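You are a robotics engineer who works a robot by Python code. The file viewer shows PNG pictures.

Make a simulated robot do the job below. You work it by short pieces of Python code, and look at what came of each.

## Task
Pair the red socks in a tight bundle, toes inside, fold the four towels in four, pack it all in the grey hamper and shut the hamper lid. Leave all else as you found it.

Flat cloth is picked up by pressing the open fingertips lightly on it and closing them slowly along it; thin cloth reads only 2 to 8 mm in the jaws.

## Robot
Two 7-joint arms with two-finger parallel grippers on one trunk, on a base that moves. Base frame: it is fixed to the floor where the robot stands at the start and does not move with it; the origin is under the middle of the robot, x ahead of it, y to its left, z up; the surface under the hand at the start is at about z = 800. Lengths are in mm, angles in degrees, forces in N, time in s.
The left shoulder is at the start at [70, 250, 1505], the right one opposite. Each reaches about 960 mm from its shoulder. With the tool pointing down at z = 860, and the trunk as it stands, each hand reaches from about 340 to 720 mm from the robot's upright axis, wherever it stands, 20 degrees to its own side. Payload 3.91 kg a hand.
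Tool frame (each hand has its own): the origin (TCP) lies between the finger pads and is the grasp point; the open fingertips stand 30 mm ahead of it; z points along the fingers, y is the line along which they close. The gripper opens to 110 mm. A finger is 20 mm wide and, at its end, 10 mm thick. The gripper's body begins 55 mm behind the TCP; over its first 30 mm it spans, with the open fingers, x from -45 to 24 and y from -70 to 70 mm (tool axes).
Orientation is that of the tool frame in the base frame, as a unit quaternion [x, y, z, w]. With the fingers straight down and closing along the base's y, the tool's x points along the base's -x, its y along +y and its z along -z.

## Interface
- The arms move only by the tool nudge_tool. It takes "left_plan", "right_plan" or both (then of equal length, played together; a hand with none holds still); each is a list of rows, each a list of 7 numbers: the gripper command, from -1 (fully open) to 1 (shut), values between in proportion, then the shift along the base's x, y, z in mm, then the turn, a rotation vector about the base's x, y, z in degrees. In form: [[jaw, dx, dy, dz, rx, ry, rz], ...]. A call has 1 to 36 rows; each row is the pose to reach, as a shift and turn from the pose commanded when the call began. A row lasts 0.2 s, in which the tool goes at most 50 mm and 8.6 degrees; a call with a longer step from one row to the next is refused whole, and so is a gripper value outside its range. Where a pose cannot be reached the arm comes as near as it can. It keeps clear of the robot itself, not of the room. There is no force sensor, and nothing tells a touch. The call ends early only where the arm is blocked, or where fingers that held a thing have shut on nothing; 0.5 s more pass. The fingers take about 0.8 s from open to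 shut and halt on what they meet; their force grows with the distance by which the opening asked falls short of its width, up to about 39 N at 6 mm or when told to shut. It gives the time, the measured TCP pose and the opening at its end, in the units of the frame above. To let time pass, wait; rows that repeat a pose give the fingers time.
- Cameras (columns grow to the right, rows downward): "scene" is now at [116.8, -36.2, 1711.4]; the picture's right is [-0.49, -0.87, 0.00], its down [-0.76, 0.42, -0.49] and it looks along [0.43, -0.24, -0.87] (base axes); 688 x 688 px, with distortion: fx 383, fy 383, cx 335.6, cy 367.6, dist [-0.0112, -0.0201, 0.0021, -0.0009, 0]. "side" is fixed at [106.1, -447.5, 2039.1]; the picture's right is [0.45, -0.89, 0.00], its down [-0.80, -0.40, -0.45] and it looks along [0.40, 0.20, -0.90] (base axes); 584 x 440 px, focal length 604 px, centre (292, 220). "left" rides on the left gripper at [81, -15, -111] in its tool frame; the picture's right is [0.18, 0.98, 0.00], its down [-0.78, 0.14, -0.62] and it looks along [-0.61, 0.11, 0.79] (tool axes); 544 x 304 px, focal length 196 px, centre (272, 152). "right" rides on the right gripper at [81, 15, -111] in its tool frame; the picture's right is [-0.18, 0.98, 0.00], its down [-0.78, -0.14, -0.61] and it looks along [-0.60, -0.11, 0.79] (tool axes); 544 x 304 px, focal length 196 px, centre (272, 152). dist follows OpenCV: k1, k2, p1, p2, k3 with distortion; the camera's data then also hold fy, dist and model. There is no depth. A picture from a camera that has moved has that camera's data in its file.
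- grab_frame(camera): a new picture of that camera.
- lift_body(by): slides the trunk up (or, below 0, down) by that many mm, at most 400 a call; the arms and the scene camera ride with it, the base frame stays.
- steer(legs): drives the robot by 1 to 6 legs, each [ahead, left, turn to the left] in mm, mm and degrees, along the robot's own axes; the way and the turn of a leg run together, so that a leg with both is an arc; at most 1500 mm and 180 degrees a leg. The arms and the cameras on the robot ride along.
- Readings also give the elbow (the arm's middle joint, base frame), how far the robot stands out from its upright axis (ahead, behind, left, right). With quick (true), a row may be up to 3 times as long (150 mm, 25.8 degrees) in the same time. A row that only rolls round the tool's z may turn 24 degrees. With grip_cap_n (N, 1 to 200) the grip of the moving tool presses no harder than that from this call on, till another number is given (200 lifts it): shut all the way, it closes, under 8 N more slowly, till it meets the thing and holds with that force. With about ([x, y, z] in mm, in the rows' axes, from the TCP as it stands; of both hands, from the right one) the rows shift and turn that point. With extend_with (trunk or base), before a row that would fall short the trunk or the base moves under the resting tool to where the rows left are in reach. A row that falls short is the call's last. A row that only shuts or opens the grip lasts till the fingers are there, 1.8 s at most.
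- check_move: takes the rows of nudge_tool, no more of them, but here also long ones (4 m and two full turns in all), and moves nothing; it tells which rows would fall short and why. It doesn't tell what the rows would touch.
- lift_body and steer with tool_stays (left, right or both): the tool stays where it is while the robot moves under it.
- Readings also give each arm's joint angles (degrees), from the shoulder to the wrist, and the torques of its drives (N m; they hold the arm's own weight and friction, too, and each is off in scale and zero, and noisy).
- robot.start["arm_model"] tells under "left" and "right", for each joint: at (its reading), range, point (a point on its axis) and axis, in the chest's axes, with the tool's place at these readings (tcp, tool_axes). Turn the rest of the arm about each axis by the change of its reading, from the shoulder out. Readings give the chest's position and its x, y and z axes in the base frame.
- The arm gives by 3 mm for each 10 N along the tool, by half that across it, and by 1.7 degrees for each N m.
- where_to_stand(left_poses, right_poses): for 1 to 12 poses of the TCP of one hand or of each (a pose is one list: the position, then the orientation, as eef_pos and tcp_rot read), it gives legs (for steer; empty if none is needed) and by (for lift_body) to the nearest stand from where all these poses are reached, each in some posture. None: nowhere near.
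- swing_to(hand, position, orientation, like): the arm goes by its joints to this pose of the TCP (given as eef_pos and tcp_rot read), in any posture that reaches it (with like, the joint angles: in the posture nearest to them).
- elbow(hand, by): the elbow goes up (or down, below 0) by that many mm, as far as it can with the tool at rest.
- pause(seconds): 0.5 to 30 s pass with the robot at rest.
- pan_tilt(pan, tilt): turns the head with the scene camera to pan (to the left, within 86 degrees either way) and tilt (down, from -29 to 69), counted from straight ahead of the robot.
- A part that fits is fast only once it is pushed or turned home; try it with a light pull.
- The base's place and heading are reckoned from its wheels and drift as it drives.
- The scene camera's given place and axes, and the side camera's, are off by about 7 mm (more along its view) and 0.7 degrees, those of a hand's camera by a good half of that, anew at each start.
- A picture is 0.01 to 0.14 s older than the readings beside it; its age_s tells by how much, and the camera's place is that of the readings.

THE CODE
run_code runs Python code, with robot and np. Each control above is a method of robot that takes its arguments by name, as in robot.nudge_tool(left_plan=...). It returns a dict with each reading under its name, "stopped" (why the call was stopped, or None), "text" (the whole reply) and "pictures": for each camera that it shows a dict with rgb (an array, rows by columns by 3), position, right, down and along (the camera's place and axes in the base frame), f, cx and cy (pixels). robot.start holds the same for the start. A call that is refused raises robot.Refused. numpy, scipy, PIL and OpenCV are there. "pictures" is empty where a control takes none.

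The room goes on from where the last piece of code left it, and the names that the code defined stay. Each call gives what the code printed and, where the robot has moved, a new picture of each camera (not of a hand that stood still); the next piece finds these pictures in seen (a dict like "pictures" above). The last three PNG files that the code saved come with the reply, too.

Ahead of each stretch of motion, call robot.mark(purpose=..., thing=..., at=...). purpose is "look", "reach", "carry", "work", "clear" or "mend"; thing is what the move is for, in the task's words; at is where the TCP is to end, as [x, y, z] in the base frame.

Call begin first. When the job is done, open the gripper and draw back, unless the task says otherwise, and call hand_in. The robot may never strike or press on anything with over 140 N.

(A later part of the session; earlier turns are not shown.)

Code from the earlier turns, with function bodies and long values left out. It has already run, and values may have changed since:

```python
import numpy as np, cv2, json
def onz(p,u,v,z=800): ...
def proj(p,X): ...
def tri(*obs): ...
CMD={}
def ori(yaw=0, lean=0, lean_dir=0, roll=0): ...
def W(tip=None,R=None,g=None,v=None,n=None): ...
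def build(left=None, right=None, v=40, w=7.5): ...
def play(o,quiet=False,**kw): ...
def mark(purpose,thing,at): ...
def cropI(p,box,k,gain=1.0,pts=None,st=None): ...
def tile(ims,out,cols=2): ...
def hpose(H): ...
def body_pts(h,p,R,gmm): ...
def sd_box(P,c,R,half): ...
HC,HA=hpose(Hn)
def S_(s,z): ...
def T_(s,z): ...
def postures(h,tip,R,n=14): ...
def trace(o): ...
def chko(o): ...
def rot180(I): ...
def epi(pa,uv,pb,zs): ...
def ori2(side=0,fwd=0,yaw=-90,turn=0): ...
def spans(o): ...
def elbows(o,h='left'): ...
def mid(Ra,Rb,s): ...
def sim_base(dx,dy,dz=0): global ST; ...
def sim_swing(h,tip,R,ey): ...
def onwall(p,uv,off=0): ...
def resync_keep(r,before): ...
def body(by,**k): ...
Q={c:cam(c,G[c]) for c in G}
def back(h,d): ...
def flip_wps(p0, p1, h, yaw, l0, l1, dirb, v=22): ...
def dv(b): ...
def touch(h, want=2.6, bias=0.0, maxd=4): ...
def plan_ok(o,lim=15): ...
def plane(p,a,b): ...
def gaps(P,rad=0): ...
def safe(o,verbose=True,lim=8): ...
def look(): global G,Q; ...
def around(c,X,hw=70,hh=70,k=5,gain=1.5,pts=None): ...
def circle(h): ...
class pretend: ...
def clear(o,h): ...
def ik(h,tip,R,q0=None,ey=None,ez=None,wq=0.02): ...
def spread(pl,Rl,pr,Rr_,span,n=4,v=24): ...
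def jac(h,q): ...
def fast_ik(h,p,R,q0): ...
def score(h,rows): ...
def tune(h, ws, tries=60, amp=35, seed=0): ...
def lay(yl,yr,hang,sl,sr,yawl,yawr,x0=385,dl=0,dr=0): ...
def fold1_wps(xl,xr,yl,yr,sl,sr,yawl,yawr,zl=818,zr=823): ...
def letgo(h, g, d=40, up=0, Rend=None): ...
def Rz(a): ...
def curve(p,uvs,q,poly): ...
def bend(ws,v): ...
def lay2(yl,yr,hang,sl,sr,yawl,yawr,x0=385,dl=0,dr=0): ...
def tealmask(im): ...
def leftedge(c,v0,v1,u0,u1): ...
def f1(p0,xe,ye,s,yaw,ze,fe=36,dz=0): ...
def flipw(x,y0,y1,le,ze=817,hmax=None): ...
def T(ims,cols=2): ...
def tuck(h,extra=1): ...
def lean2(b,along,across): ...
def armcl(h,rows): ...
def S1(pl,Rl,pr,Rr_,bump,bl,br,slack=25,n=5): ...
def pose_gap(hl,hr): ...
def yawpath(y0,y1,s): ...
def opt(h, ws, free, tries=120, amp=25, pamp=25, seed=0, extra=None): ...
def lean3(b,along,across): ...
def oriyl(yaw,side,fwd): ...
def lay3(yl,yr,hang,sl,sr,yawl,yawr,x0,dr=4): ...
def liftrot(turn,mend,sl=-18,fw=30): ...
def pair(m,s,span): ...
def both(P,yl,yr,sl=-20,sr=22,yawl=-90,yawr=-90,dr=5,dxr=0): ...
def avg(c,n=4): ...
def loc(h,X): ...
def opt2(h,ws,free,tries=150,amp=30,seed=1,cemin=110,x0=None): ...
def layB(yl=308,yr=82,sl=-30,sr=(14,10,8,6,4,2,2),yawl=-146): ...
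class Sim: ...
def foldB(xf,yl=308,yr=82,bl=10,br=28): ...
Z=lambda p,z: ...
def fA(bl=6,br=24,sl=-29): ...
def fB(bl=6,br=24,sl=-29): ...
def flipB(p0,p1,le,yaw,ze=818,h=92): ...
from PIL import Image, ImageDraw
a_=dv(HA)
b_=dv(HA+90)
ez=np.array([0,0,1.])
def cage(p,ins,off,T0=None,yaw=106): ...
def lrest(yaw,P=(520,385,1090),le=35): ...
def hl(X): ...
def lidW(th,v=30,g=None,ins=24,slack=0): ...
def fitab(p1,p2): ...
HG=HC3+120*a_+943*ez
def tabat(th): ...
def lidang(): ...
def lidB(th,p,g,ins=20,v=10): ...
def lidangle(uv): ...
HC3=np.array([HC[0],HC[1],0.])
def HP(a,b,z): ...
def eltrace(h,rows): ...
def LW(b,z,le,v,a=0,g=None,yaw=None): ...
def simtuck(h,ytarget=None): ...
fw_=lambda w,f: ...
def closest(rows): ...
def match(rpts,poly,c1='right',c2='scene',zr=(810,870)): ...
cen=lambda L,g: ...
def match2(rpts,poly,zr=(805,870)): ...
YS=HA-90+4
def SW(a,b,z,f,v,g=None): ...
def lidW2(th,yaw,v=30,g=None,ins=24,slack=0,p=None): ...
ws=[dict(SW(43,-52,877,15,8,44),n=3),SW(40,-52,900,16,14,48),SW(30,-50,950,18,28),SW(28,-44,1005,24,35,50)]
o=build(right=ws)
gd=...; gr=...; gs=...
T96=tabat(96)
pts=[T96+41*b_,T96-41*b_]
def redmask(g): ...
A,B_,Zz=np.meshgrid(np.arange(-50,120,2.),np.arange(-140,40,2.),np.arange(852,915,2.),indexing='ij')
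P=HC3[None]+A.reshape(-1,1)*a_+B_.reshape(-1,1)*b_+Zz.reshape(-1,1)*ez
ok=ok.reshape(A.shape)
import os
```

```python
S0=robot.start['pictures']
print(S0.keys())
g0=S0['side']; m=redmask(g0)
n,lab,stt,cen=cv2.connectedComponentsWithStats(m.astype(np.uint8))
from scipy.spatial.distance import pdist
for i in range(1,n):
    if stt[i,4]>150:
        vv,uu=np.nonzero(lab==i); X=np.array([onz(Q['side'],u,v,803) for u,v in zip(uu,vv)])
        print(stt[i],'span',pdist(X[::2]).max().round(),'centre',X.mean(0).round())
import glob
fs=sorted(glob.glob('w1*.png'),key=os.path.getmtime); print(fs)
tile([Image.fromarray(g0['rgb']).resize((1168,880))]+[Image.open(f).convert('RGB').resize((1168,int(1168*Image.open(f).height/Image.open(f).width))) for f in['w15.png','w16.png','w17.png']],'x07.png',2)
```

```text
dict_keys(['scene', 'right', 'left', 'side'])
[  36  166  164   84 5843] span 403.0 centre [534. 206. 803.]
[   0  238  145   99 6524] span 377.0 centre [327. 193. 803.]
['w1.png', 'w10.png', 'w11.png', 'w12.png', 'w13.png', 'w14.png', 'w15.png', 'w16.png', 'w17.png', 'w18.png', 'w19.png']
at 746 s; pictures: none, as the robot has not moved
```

View /workdir/runs/start0/x07.png

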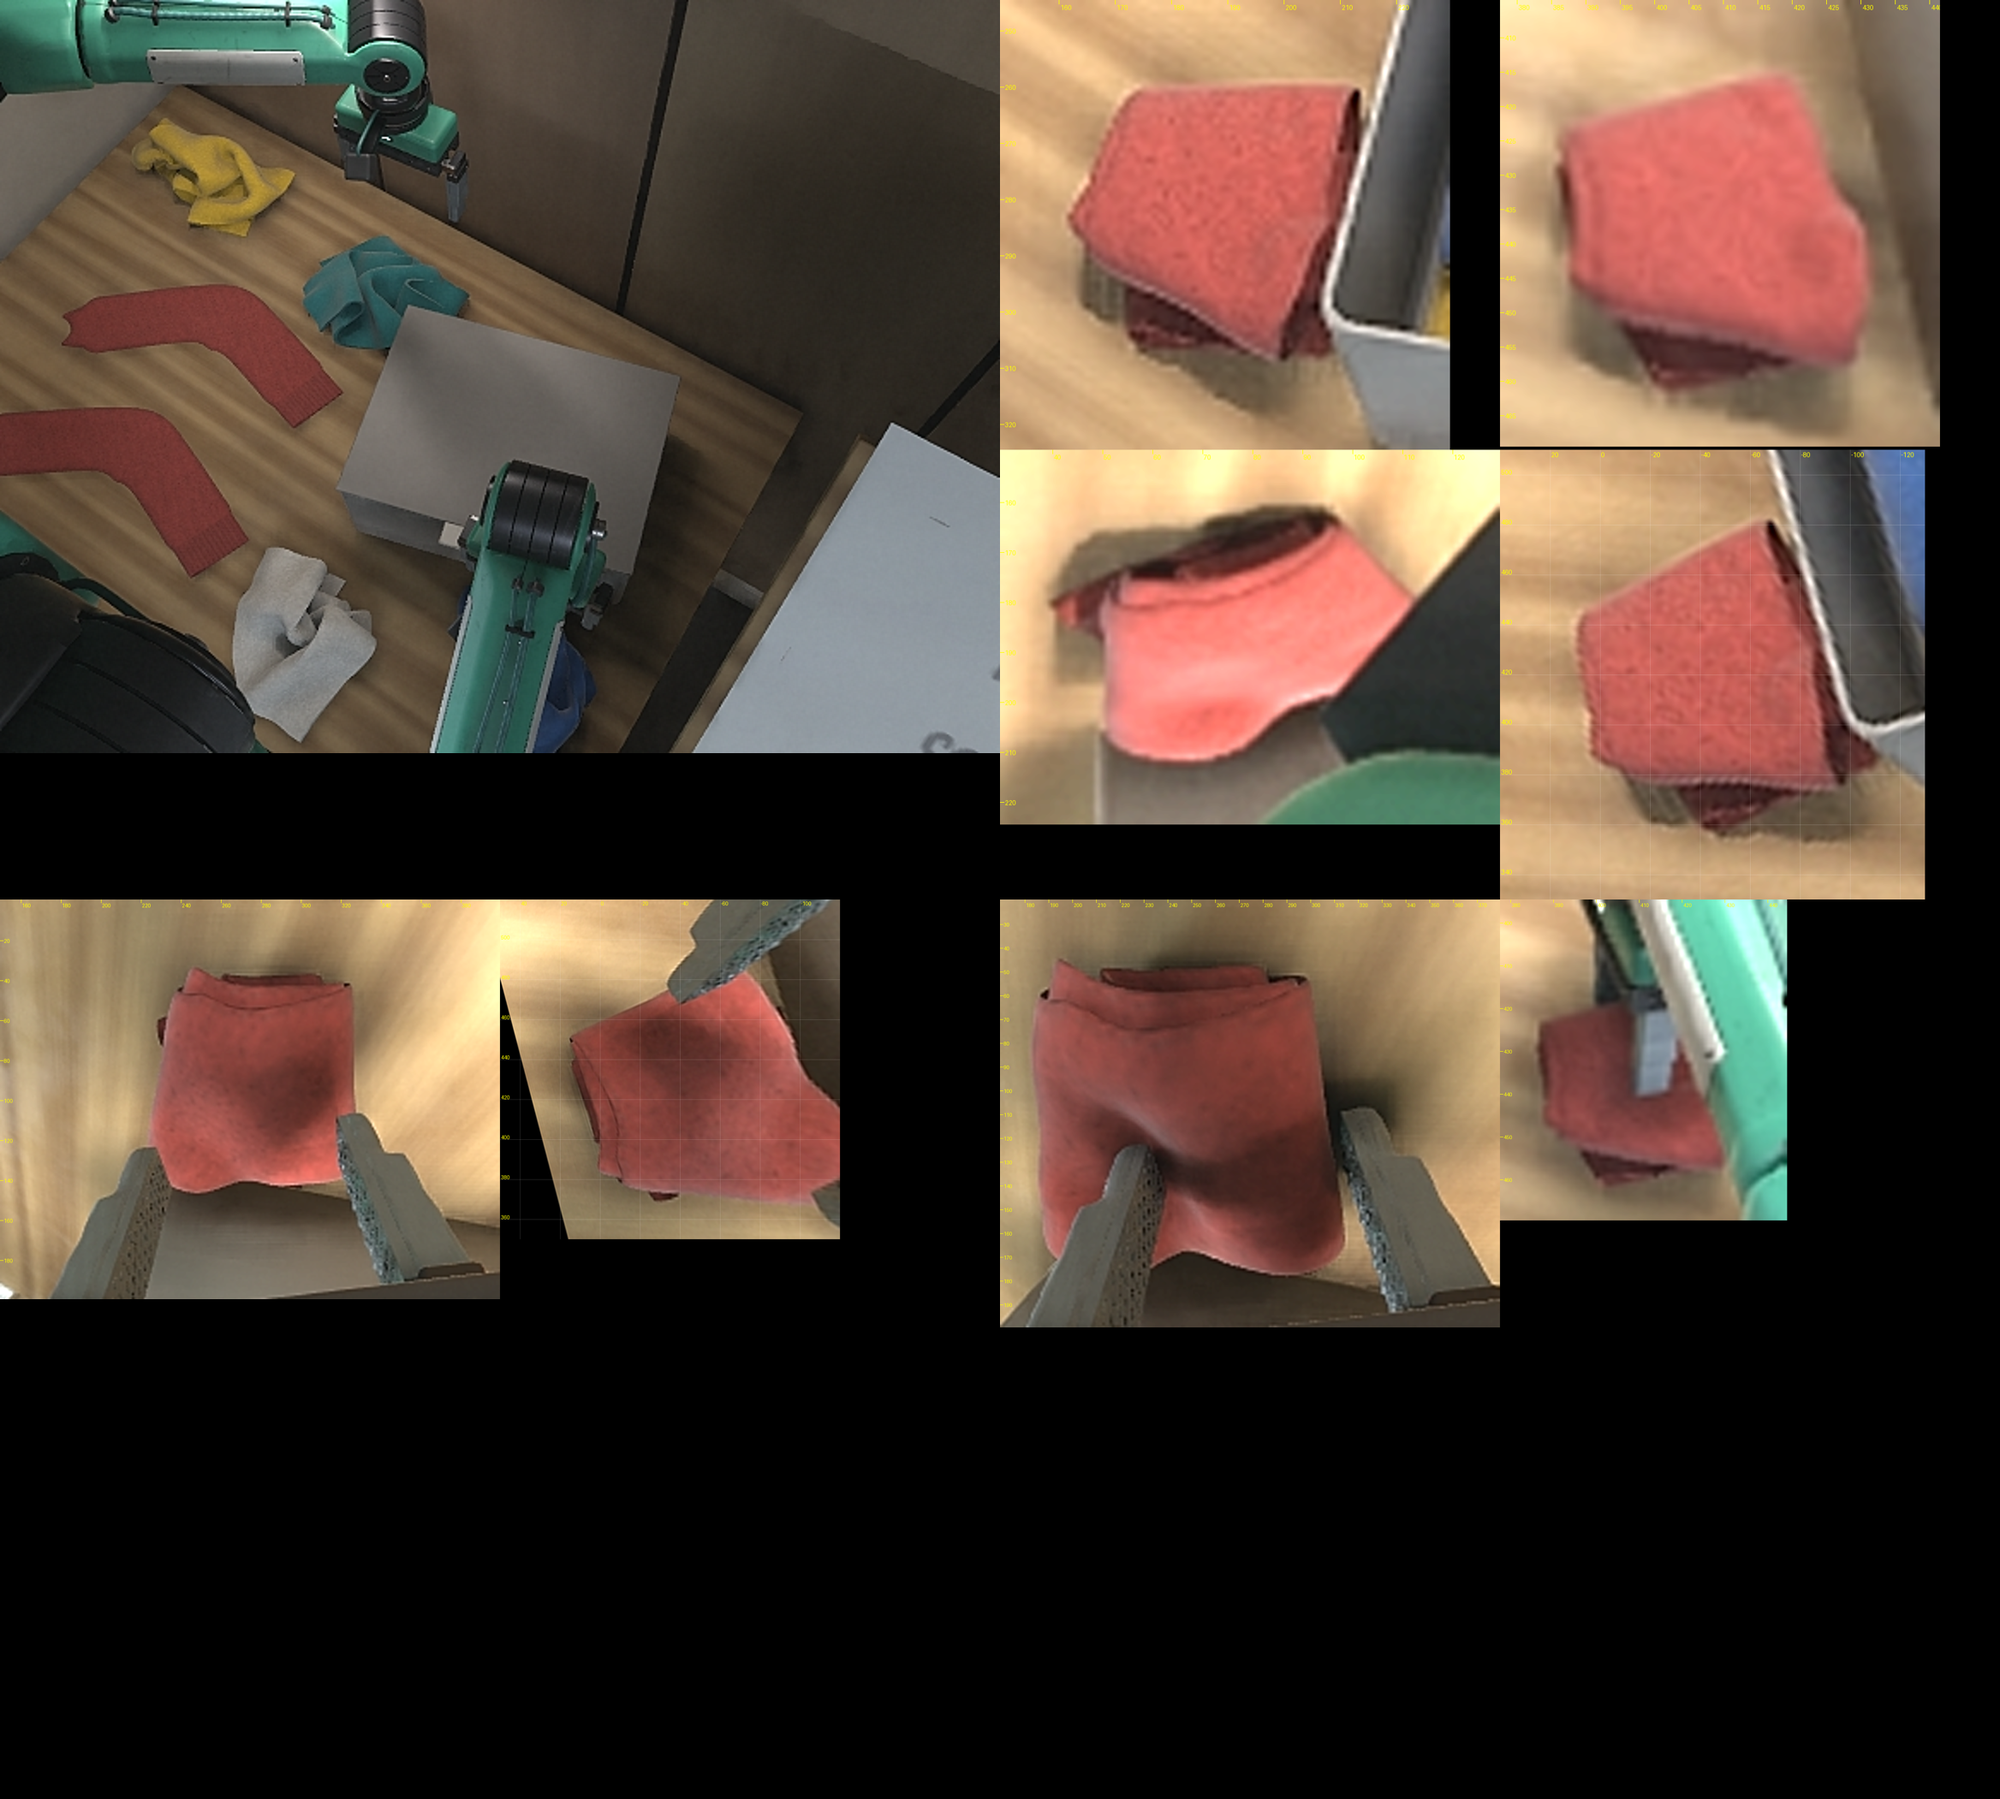

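```python
YL=-74
def LC(p,ins,off,th,g,v,n=None):
    t,R=cage(p,ins,off,tabat(th),YL); return W(t,R,g=g,v=v,n=n)
RL=ori(YL,29,HA)
ws=[W(HP(42,-26,1105),ori(YS-2,28,HA),g=50,v=45),W(HP(76,-8,1198),RL,v=45),LC(61,-26,-7,96,50,28)]
ws[-1]['tip']=ws[-1]['tip']+[0,0,2]
o=build(right=ws)
print([hl(p+30*R.apply([0,0,1])).round().tolist() for p,R,g in o['right']]); print(eltrace('right',o['right']))
if plan_ok(o,lim=12):
    mark('reach','hamper lid tab',o['right'][-1][0]); play(o)
    look(); gr=avg('right',4); gs=avg('scene',4); gd=avg('side',4)
    pts=np.array([T96+41*b_,T96-41*b_,T96])
    tile([cropI(gr,(150,0,400,250),3.6,1.4,pts=proj(Q['right'],pts)),cropI(gs,(420,340,600,470),5,1.8),cropI(gd,(200,90,440,360),3.4,1.6)],'x08.png',2)
```

```text
[[32.0, -37.0, 1046.0], [39.0, -30.0, 1087.0], [48.0, -22.0, 1129.0], [62.0, -14.0, 1172.0], [79.0, -7.0, 1201.0], [99.0, -3.0, 1218.0], [124.0, 0.0, 1226.0]]
[[133, -299, 1118], [146, -297, 1121], [167, -294, 1128], [198, -289, 1141], [224, -283, 1153], [246, -284, 1167], [265, -277, 1180]]
right 7 rows; elbow end [ 265.3 -277.  1179.6] y range -299.0 -277.0 ik err 0.0 q4 99.0 106.0 q6 -105.0 q7 71.0 82.0 {'hand-lid': (26, 6)}
check: every row is in reach
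rows 7 t 748.1 wall 2
left tip [ 520.1  385.5 1090.5] err [0.1 0.3 0.5] w 41.9 elb [57.2, 418.1, 1115.0] q [14.4, 14.2, -9.6, 107.2, 14.0, -83.4, -63.7]
right tip [ 650.8 -226.6 1226.4] err [0.7 0.3 0.3] w 48.7 elb [265.9, -272.1, 1177.0] q [33.3, 16.8, 5.7, 99.8, 20.5, -105.7, 80.9]
at 748 s; pictures: scene, right, side, x08.png
```

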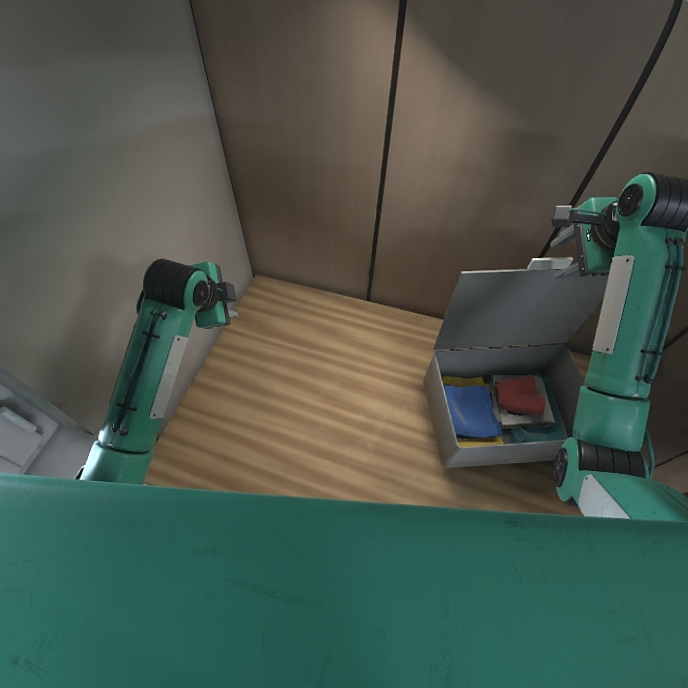

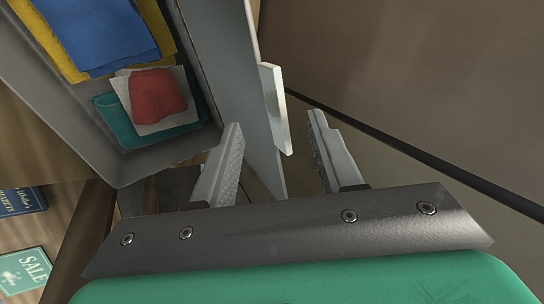

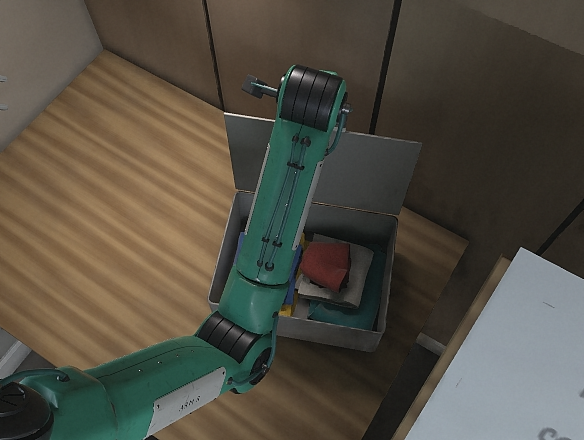

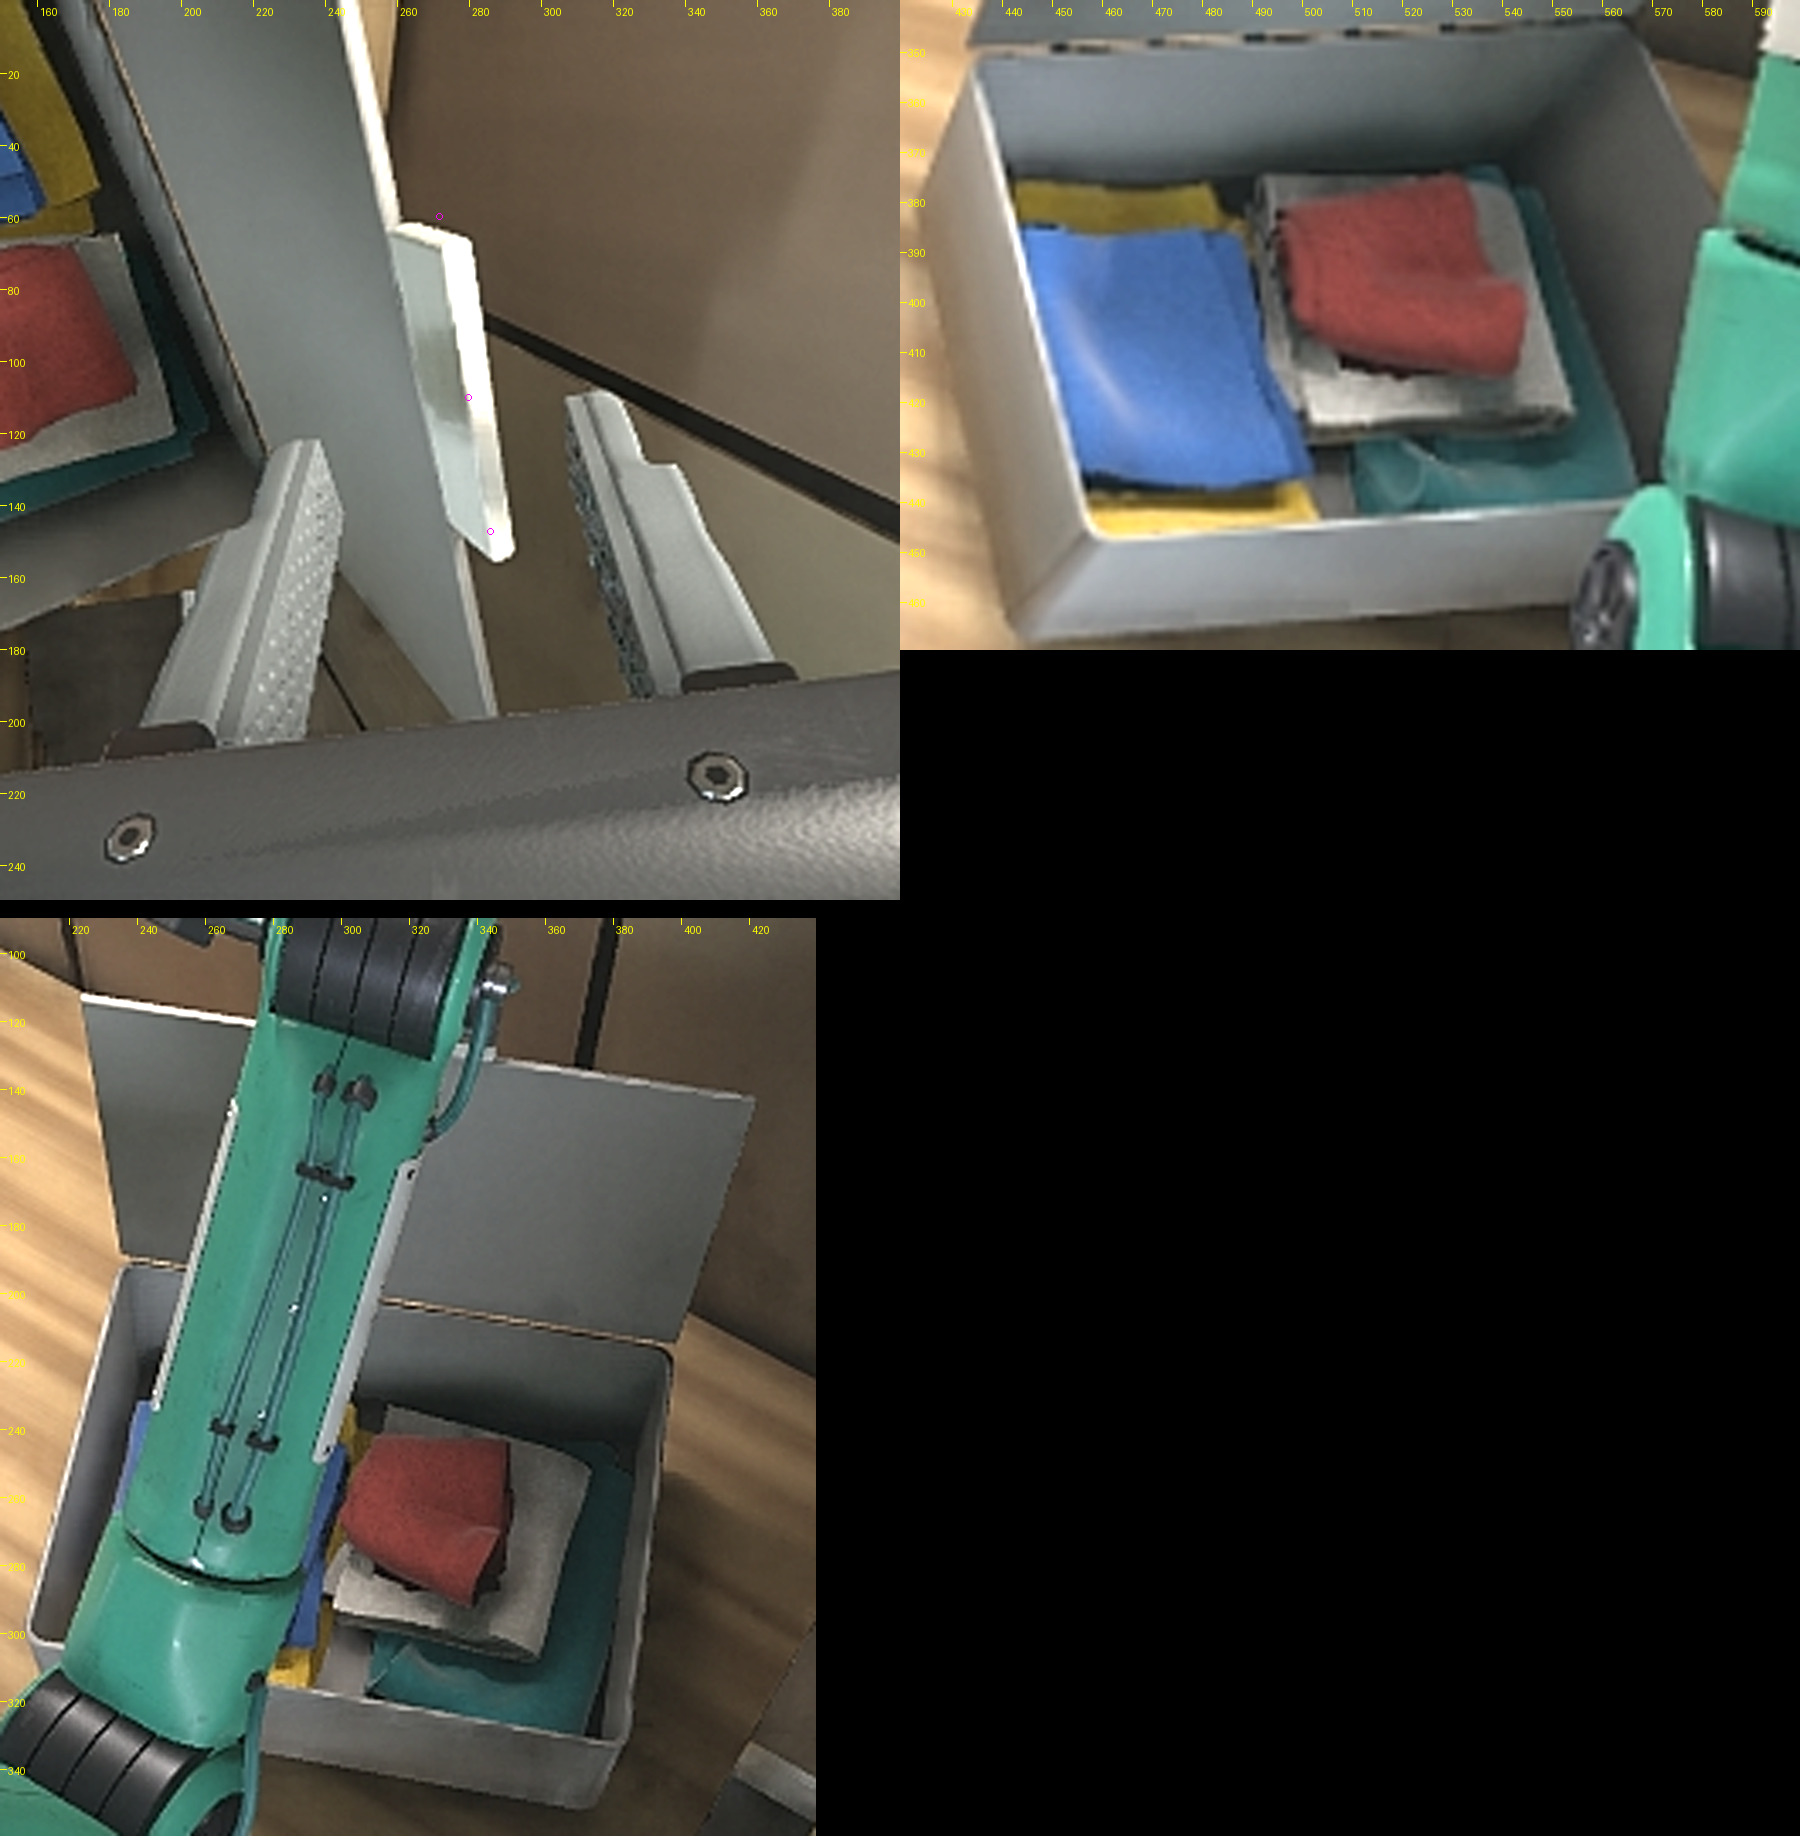

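```python
def LWp(th,v,g=None): return lidW2(th,YL,v=v,g=g,p=40+21*th/96)
ws=[LC(61,4,-7,96,46,16),LC(61,21,-9,96,34,12,n=2),LC(59.5,22,-12,89,32,14),LWp(80,20,32),LWp(68,28),LWp(56,30),LWp(44,30),LWp(32,30),LWp(20,28),LWp(9,22),LWp(3,12),LWp(-0.8,7)]
o=build(right=ws)
E=np.array(eltrace('right',o['right'])); print(len(E),'elbow y',E[:,1].min(),E[:,1].max(),E[-1]); print(armcl('right',o['right']))
# tab tip in the hand's frame along the way: the lid's angle is set by whichever finger it rests on
for p,R,g in o['right'][::2]:
    t=p+30*R.apply([0,0,1]); d=t-HG; print(hl(t).round(),'r %.0f'%np.hypot(d@a_,d[2]),'th %.0f'%np.degrees(np.arctan2(d[2],-d@a_)),'g %.0f'%((1-g)*55))
LID=0; print('shut-lid check of last rows',safe({'right':o['right'][-3:]},verbose=False,lim=-50),gaps(body_pts('right',*o['right'][-1][:2],44),0)); LID=96
chko(o)
```

```text
24 elbow y -284 -240 [-102 -240 1110]
{'cl': 1, 'ce': 141, 'err': np.float64(2.0), 'jm': np.float64(5.6), 'q6': 48, 'tot': 270, 'sw': 23, 'el': array([-102., -240., 1110.]), 'q': array([-22.,   4.,  26., 107.,  45., -48.,  46.])}
[ 132.    0. 1211.] r 268 th 94 g 48
[ 142.    0. 1188.] r 247 th 97 g 40
[ 138.    0. 1182.] r 240 th 96 g 33
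[ 104.    0. 1182.] r 239 th 88 g 32
[  58.    0. 1180.] r 243 th 77 g 31
[   5.   -0. 1158.] r 241 th 63 g 30
[ -43.    0. 1124.] r 239 th 49 g 30
[ -81.    0. 1080.] r 237 th 35 g 31
[-106.   -0. 1031.] r 236 th 22 g 36
[-117.   -0.  988.] r 234 th 11 g 40
[-120.   -0.  962.] r 233 th 5 g 42
[-120.    0.  946.] r 233 th 1 g 44
shut-lid check of last rows True {'hamper': np.float64(10.989529198734829), 'wall': np.float64(369.9129159104588), 'sill': np.float64(731.009872998217), 'easel': np.float64(151.52133878309684)}
check: every row is in reach
at 748 s; pictures: scene, side
```

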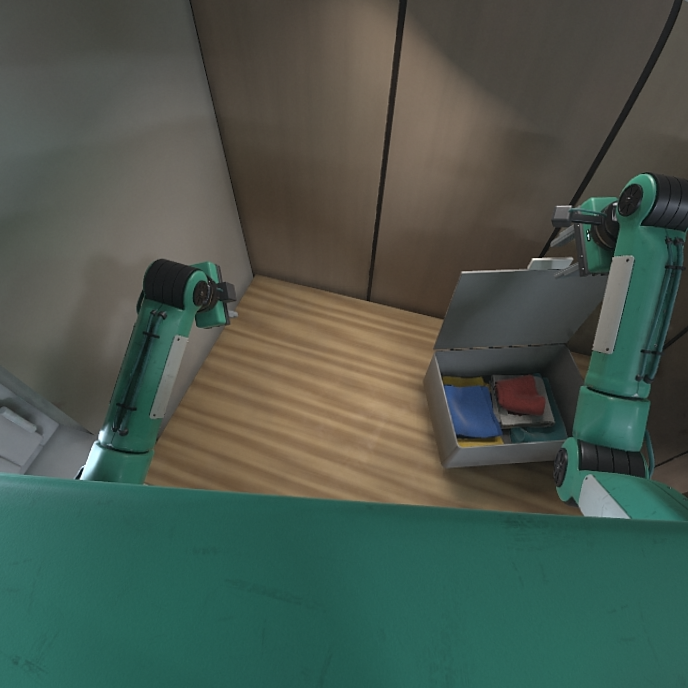

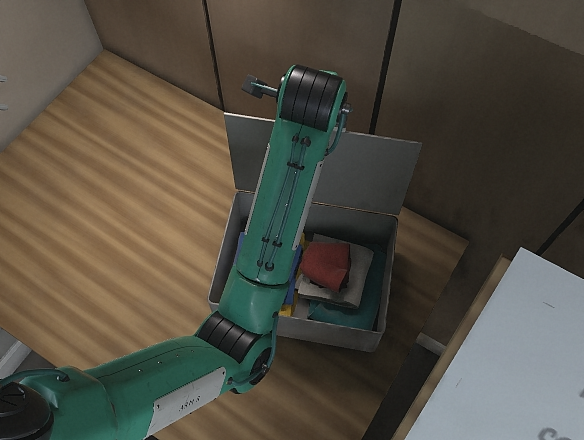

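```python
mark('work','shut the hamper lid',o['right'][-1][0]); okk=play(o)
if okk: LID=0
look(); gr=avg('right',4); gs=avg('scene',4); gd=avg('side',4)
tile([cropI(gr,(150,0,400,250),3.6,1.4),cropI(gs,(410,320,640,490),4,1.6),cropI(gd,(190,170,420,380),4,1.6)],'x09.png',2)
```

```text
rows 24 t 753.3 wall 4
left tip [ 520.1  385.6 1090.3] err [0.1 0.4 0.3] w 41.9 elb [58.1, 418.0, 1114.9] q [14.5, 14.2, -9.7, 106.7, 14.0, -83.2, -63.8]
right tip [ 416.1 -293.8  940.7] err [0.2 0.  0.2] w 42.8 elb [-105.0, -247.0, 1113.0] q [-22.8, 4.8, 24.8, 107.5, 45.3, -46.9, 46.5]
at 753 s; pictures: scene, right, side, x09.png
```

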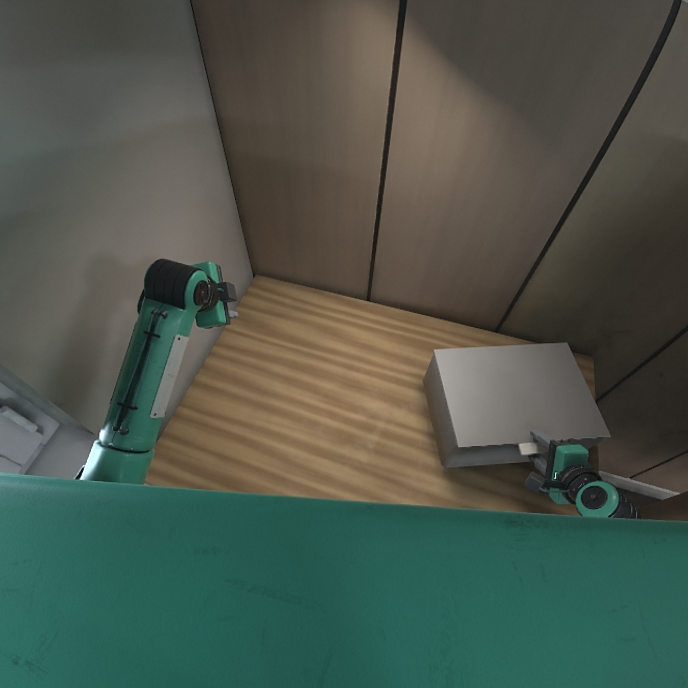

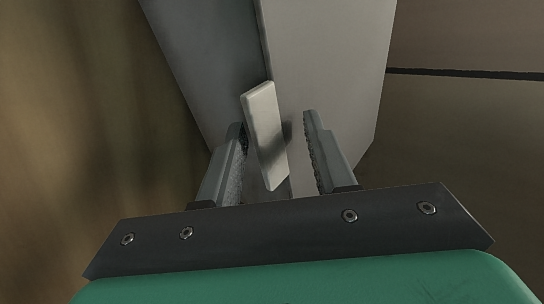

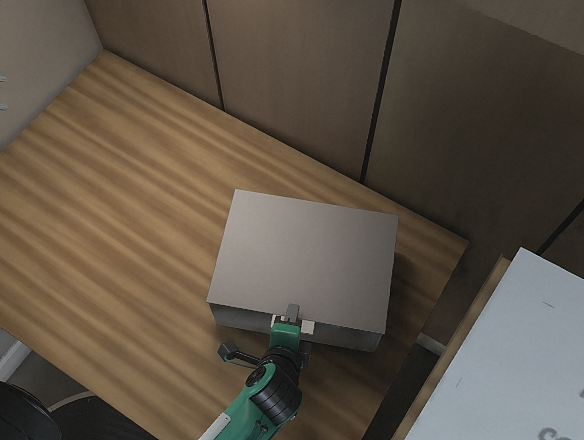

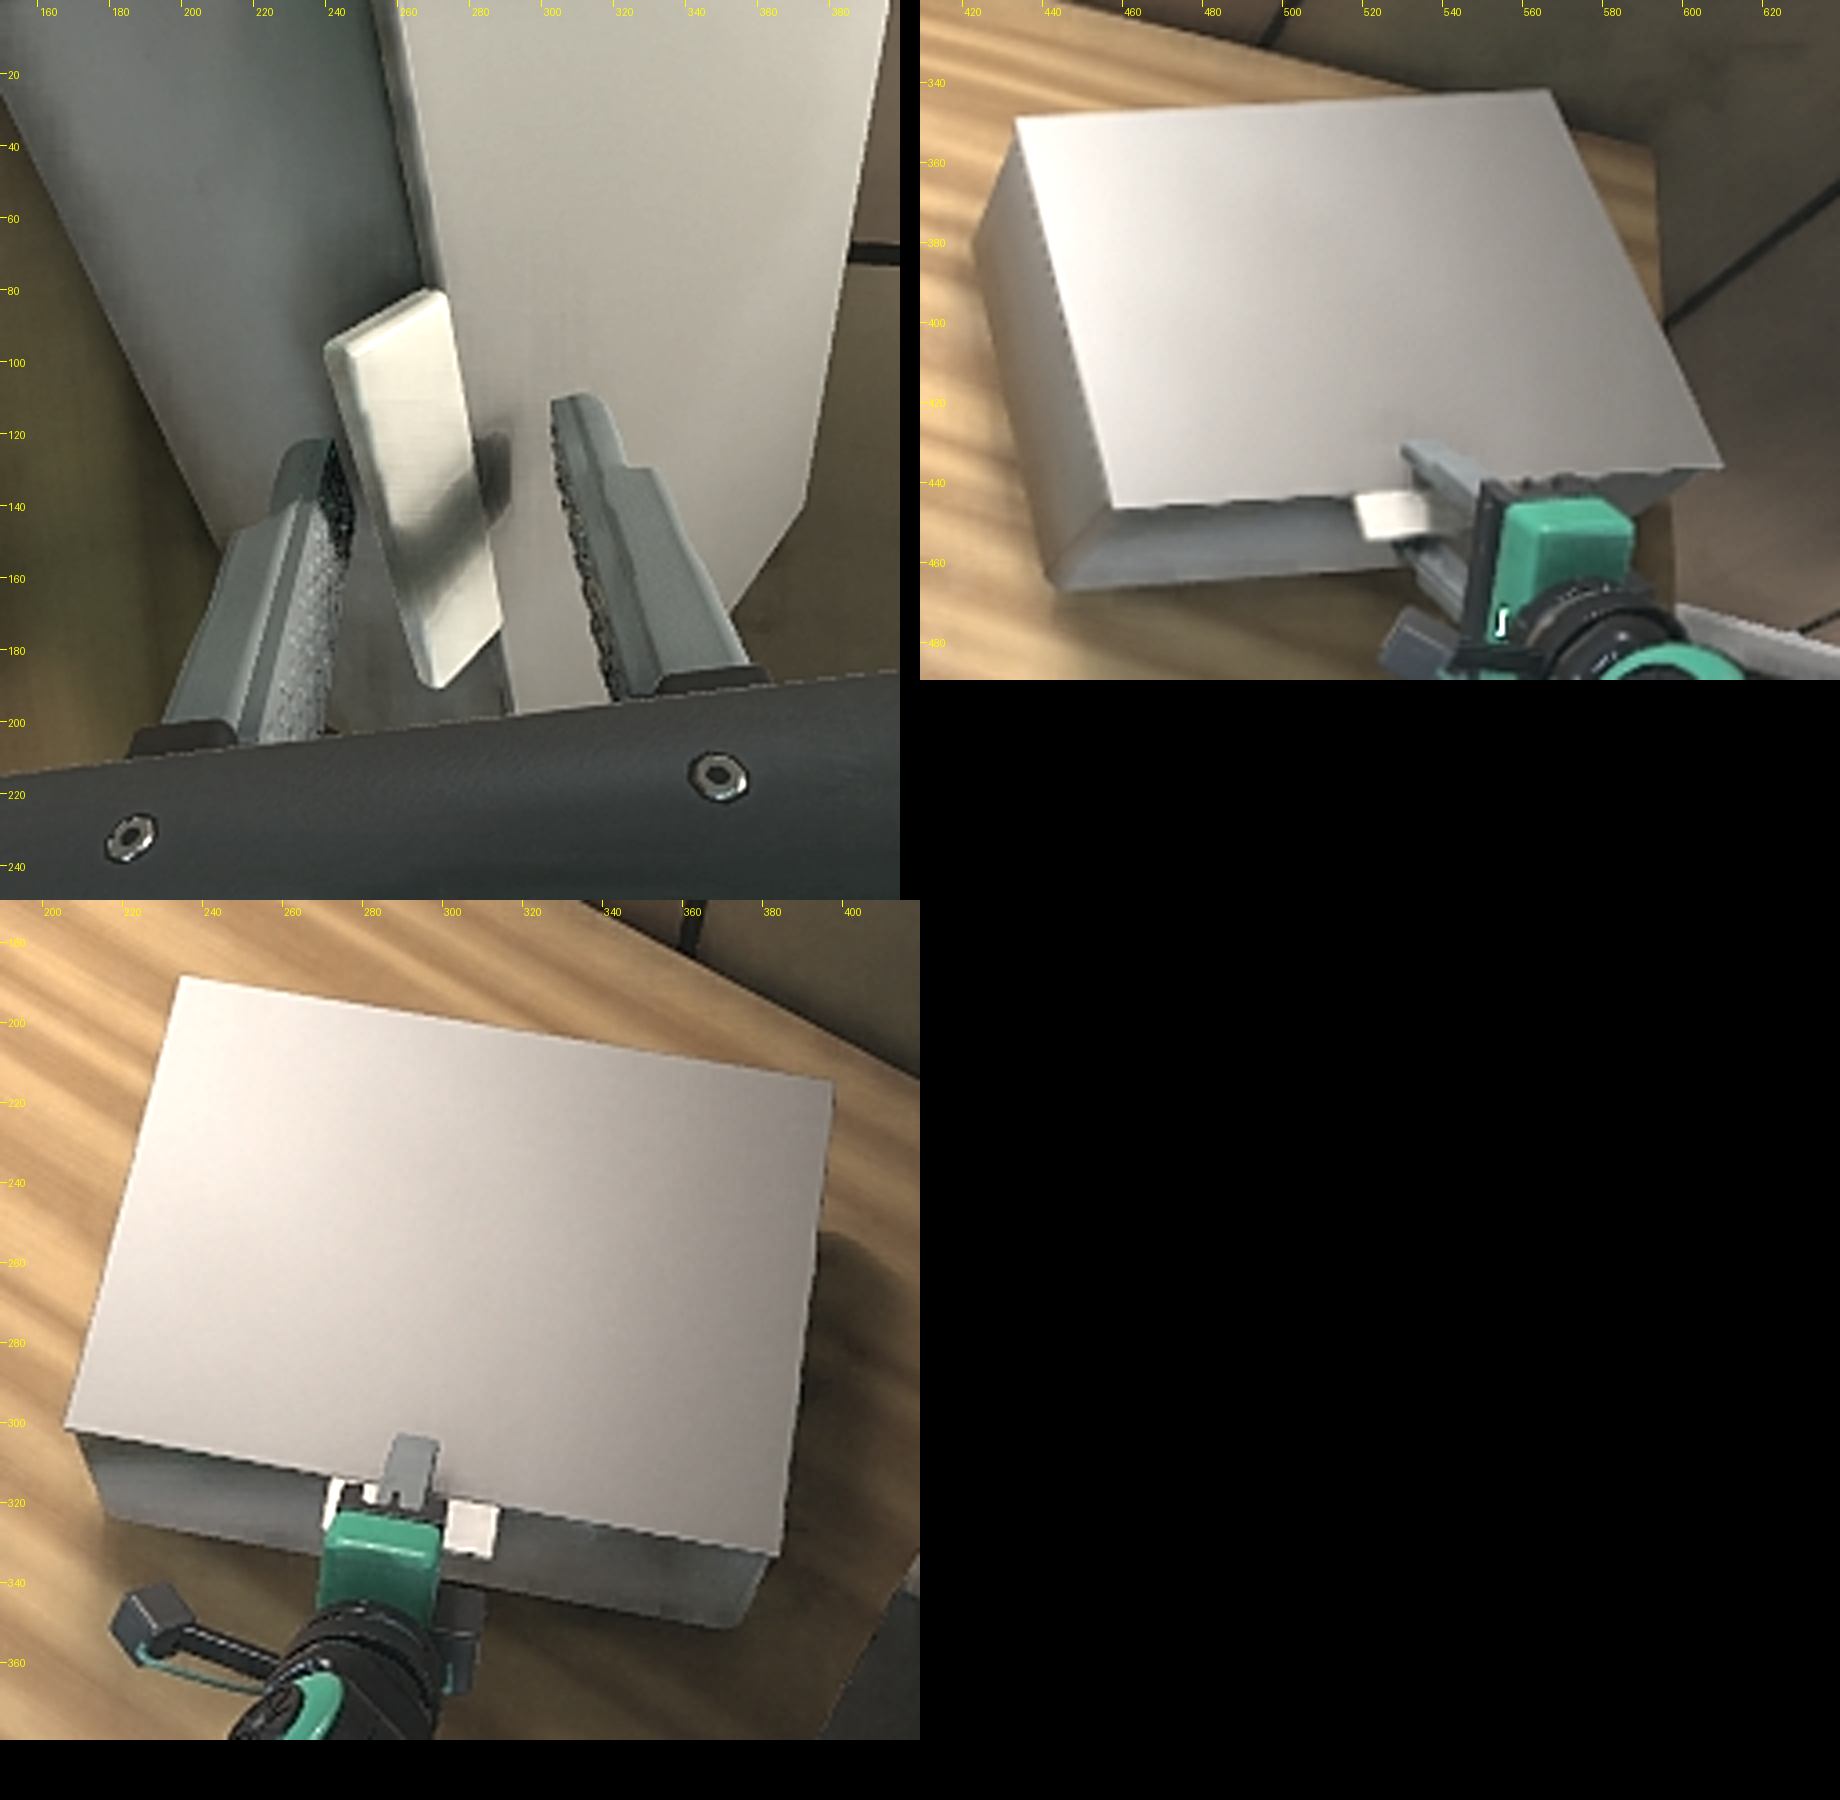

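```python
ws=[LC(40,-2,14,0,46,14),LC(40,-38,14,0,56,24),W(HP(-178,6,1050),ori(YL-3,40,HA),g=108,v=28)]
o=build(right=ws)
E=np.array(eltrace('right',o['right'])); print(E.tolist()); print(armcl('right',o['right']))
print([round(gaps(body_pts('right',p,R,(1-g)*55),0)['hamper']) for p,R,g in o['right']])
if plan_ok(o,lim=3):
    mark('clear','hamper lid',o['right'][-1][0]); play(o)
    look(); gr=avg('right',4); gs=avg('scene',4); gd=avg('side',4)
    tile([Image.fromarray(S0['side']['rgb']).resize((876,660)),Image.fromarray(gd['rgb']).resize((876,660)),cropI(gs,(410,320,640,490),3.8,1.6),cropI(gr,(100,0,450,250),2.5,1.4)],'x10.png',2)
```

```text
[[-111, -247, 1115], [-121, -249, 1119], [-136, -252, 1125], [-151, -254, 1133], [-149, -254, 1132], [-142, -259, 1129], [-128, -268, 1125]]
{'cl': 8, 'ce': 133, 'err': np.float64(0.7), 'jm': np.float64(8.4), 'q6': 47, 'tot': 97, 'sw': 28, 'el': array([-128., -268., 1125.]), 'q': array([-27.,   7.,  30., 129.,  38., -71.,  66.])}
[13, 8, 22, 41, 56, 75, 98]
right 7 rows; elbow end [-128.4 -268.6 1125.5] y range -269.0 -247.0 ik err 0.0 q4 108.0 129.0 q6 -71.0 q7 47.0 66.0 {'hand-hamper': (8, 1)}
check: every row is in reach
rows 7 t 755.3 wall 1
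left tip [ 520.   385.5 1090.4] err [0.  0.3 0.4] w 41.9 elb [58.1, 418.0, 1114.9] q [14.5, 14.2, -9.7, 106.7, 14.0, -83.2, -63.8]
right tip [ 358.7 -304.3 1050.1] err [ 0.2 -0.2  0.1] w 107.9 elb [-130.9, -269.3, 1127.0] q [-27.3, 7.1, 30.3, 129.5, 37.7, -71.1, 65.9]
at 755 s; pictures: scene, right, side, x10.png
```

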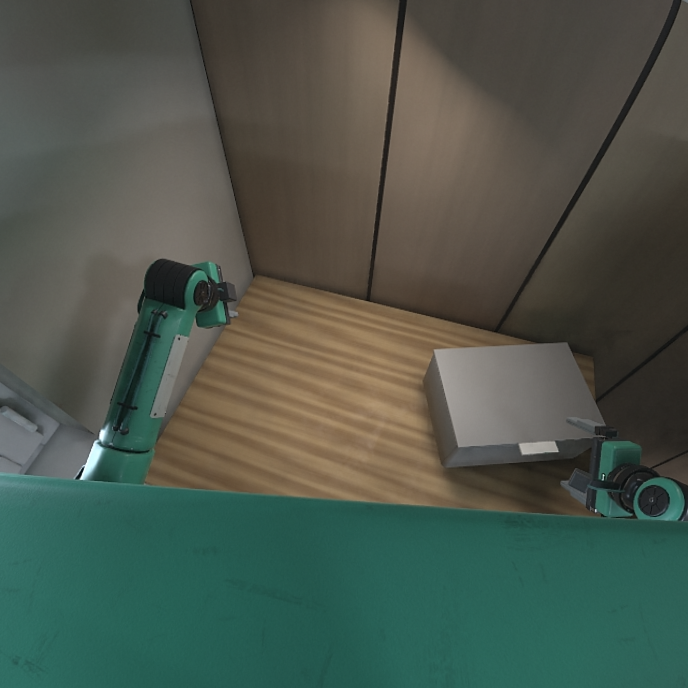

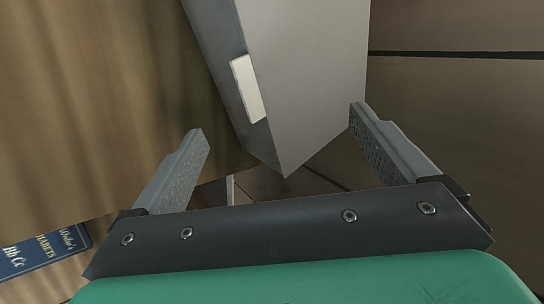

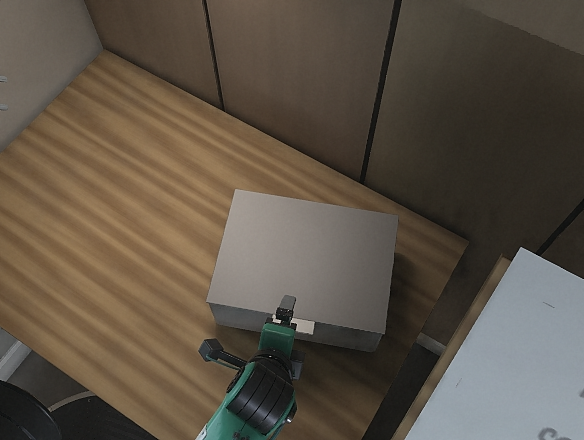

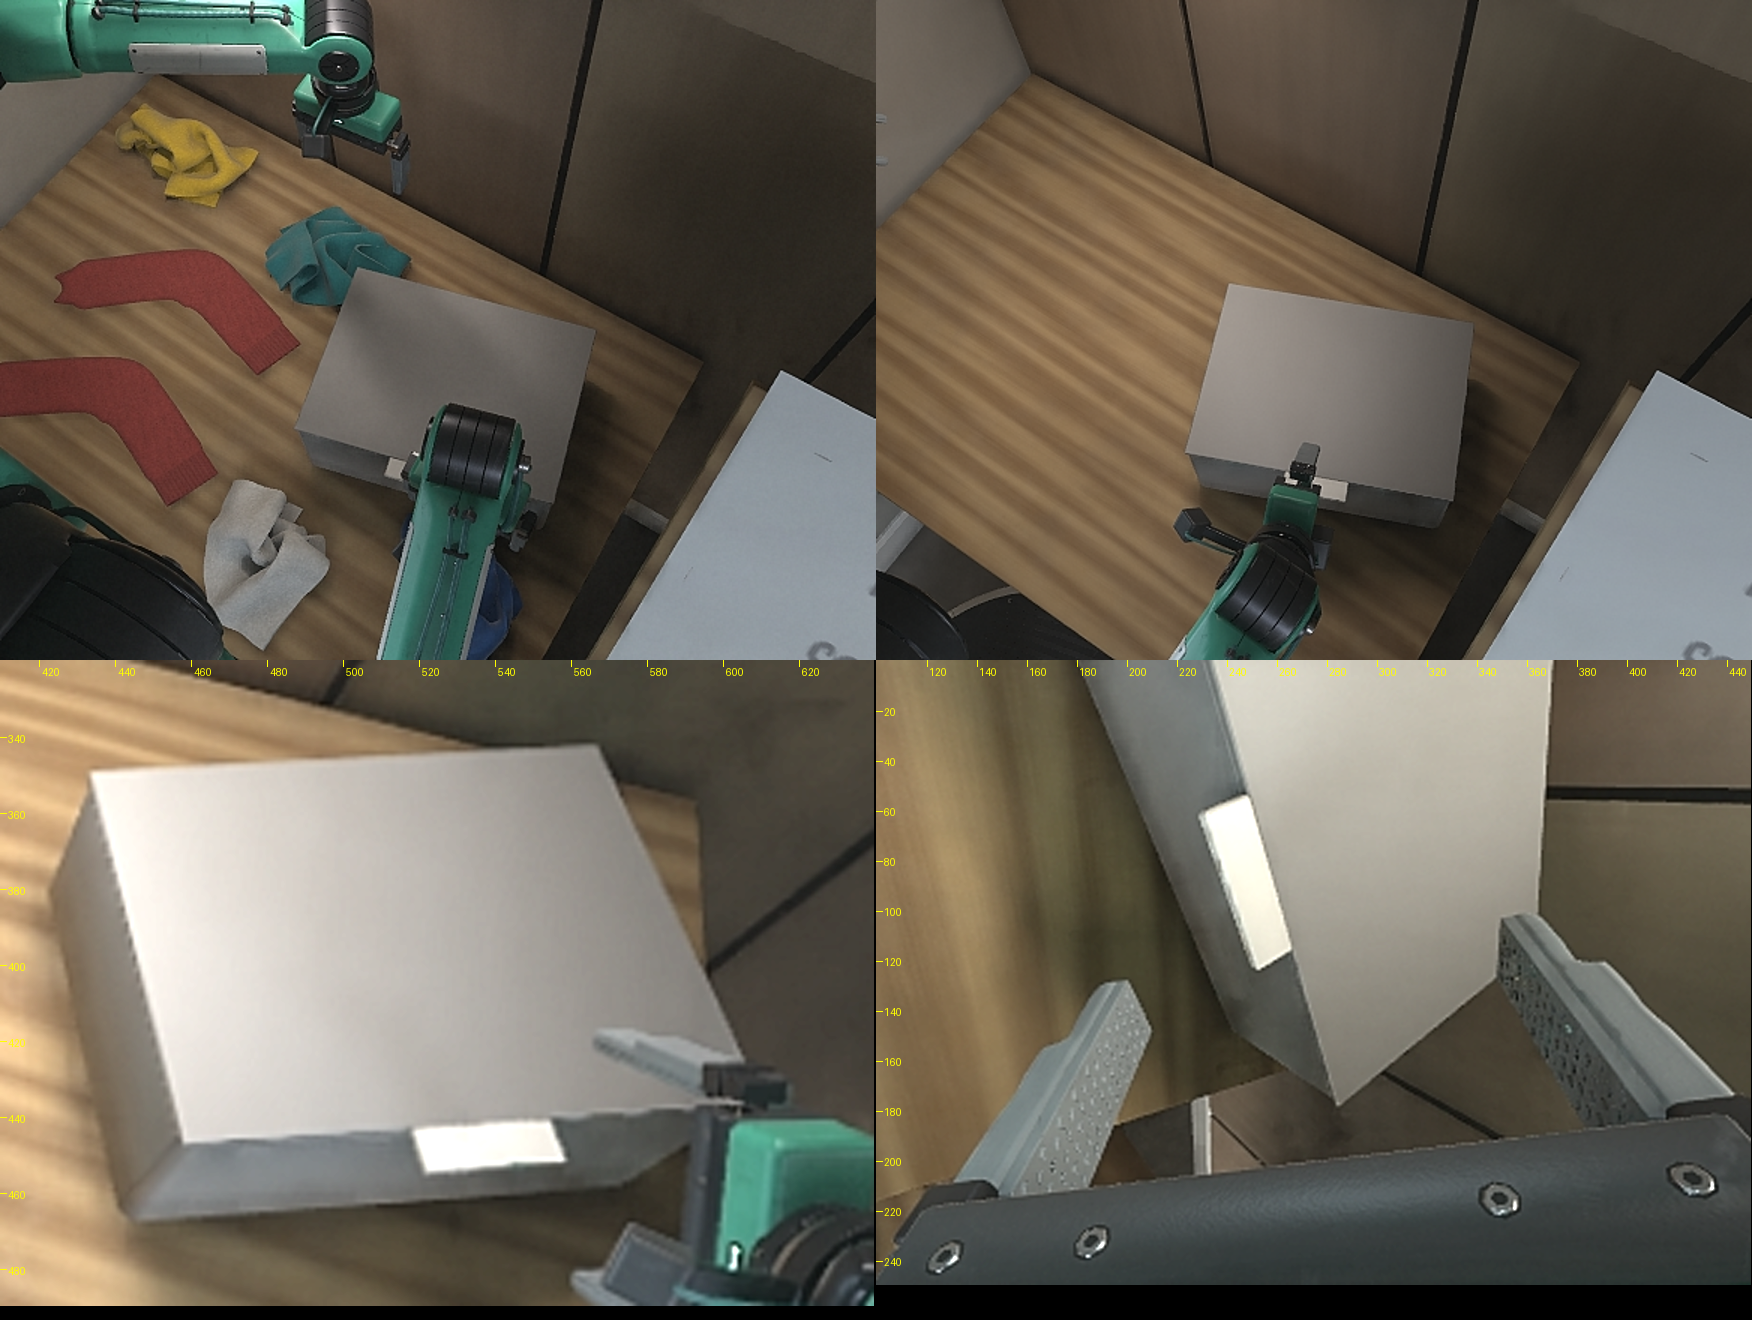

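```python
old=np.array([[358,267],[596,329],[296,430]])/1.5
new=np.array([[234.5,188.8],[398,214.8],[205.8,301.5]])
Xo=np.array([onz(Q['side'],*p,946) for p in old]); Xn=np.array([onz(Q['side'],*p,946) for p in new])
print('corner shifts',np.linalg.norm(Xn-Xo,axis=1).round())
print('centre shift',np.linalg.norm((Xn[1]+Xn[2])/2-(Xo[1]+Xo[2])/2).round())
ang=lambda X:np.degrees(np.arctan2(*(X[0]-X[1])[[1,0]])); print('turn',(ang(Xn)-ang(Xo)).round(1))
X,e=tri((Q['side'],205.8,301.5),(Q['scene'],457.8,446.3)); Xb,eb=tri((Q['side'],234.5,188.8),(Q['scene'],433.3,349)); print('lid front/back height',X[2],Xb[2],e,eb)
print({k:round(v) for k,v in gaps(body_pts('left',*CMD['left'],42),0).items()})
```

```text
corner shifts [27. 10. 35.]
centre shift 14.0
turn 6.3
lid front/back height 941.9 944.4 [0.4, 0.4] [0.0, 0.0]
{'hamper': 452, 'wall': 70, 'sill': 210, 'easel': 860}
at 755 s; pictures: none, as the robot has not moved
```

Request:
hand_in()

```text
Handed in.
```

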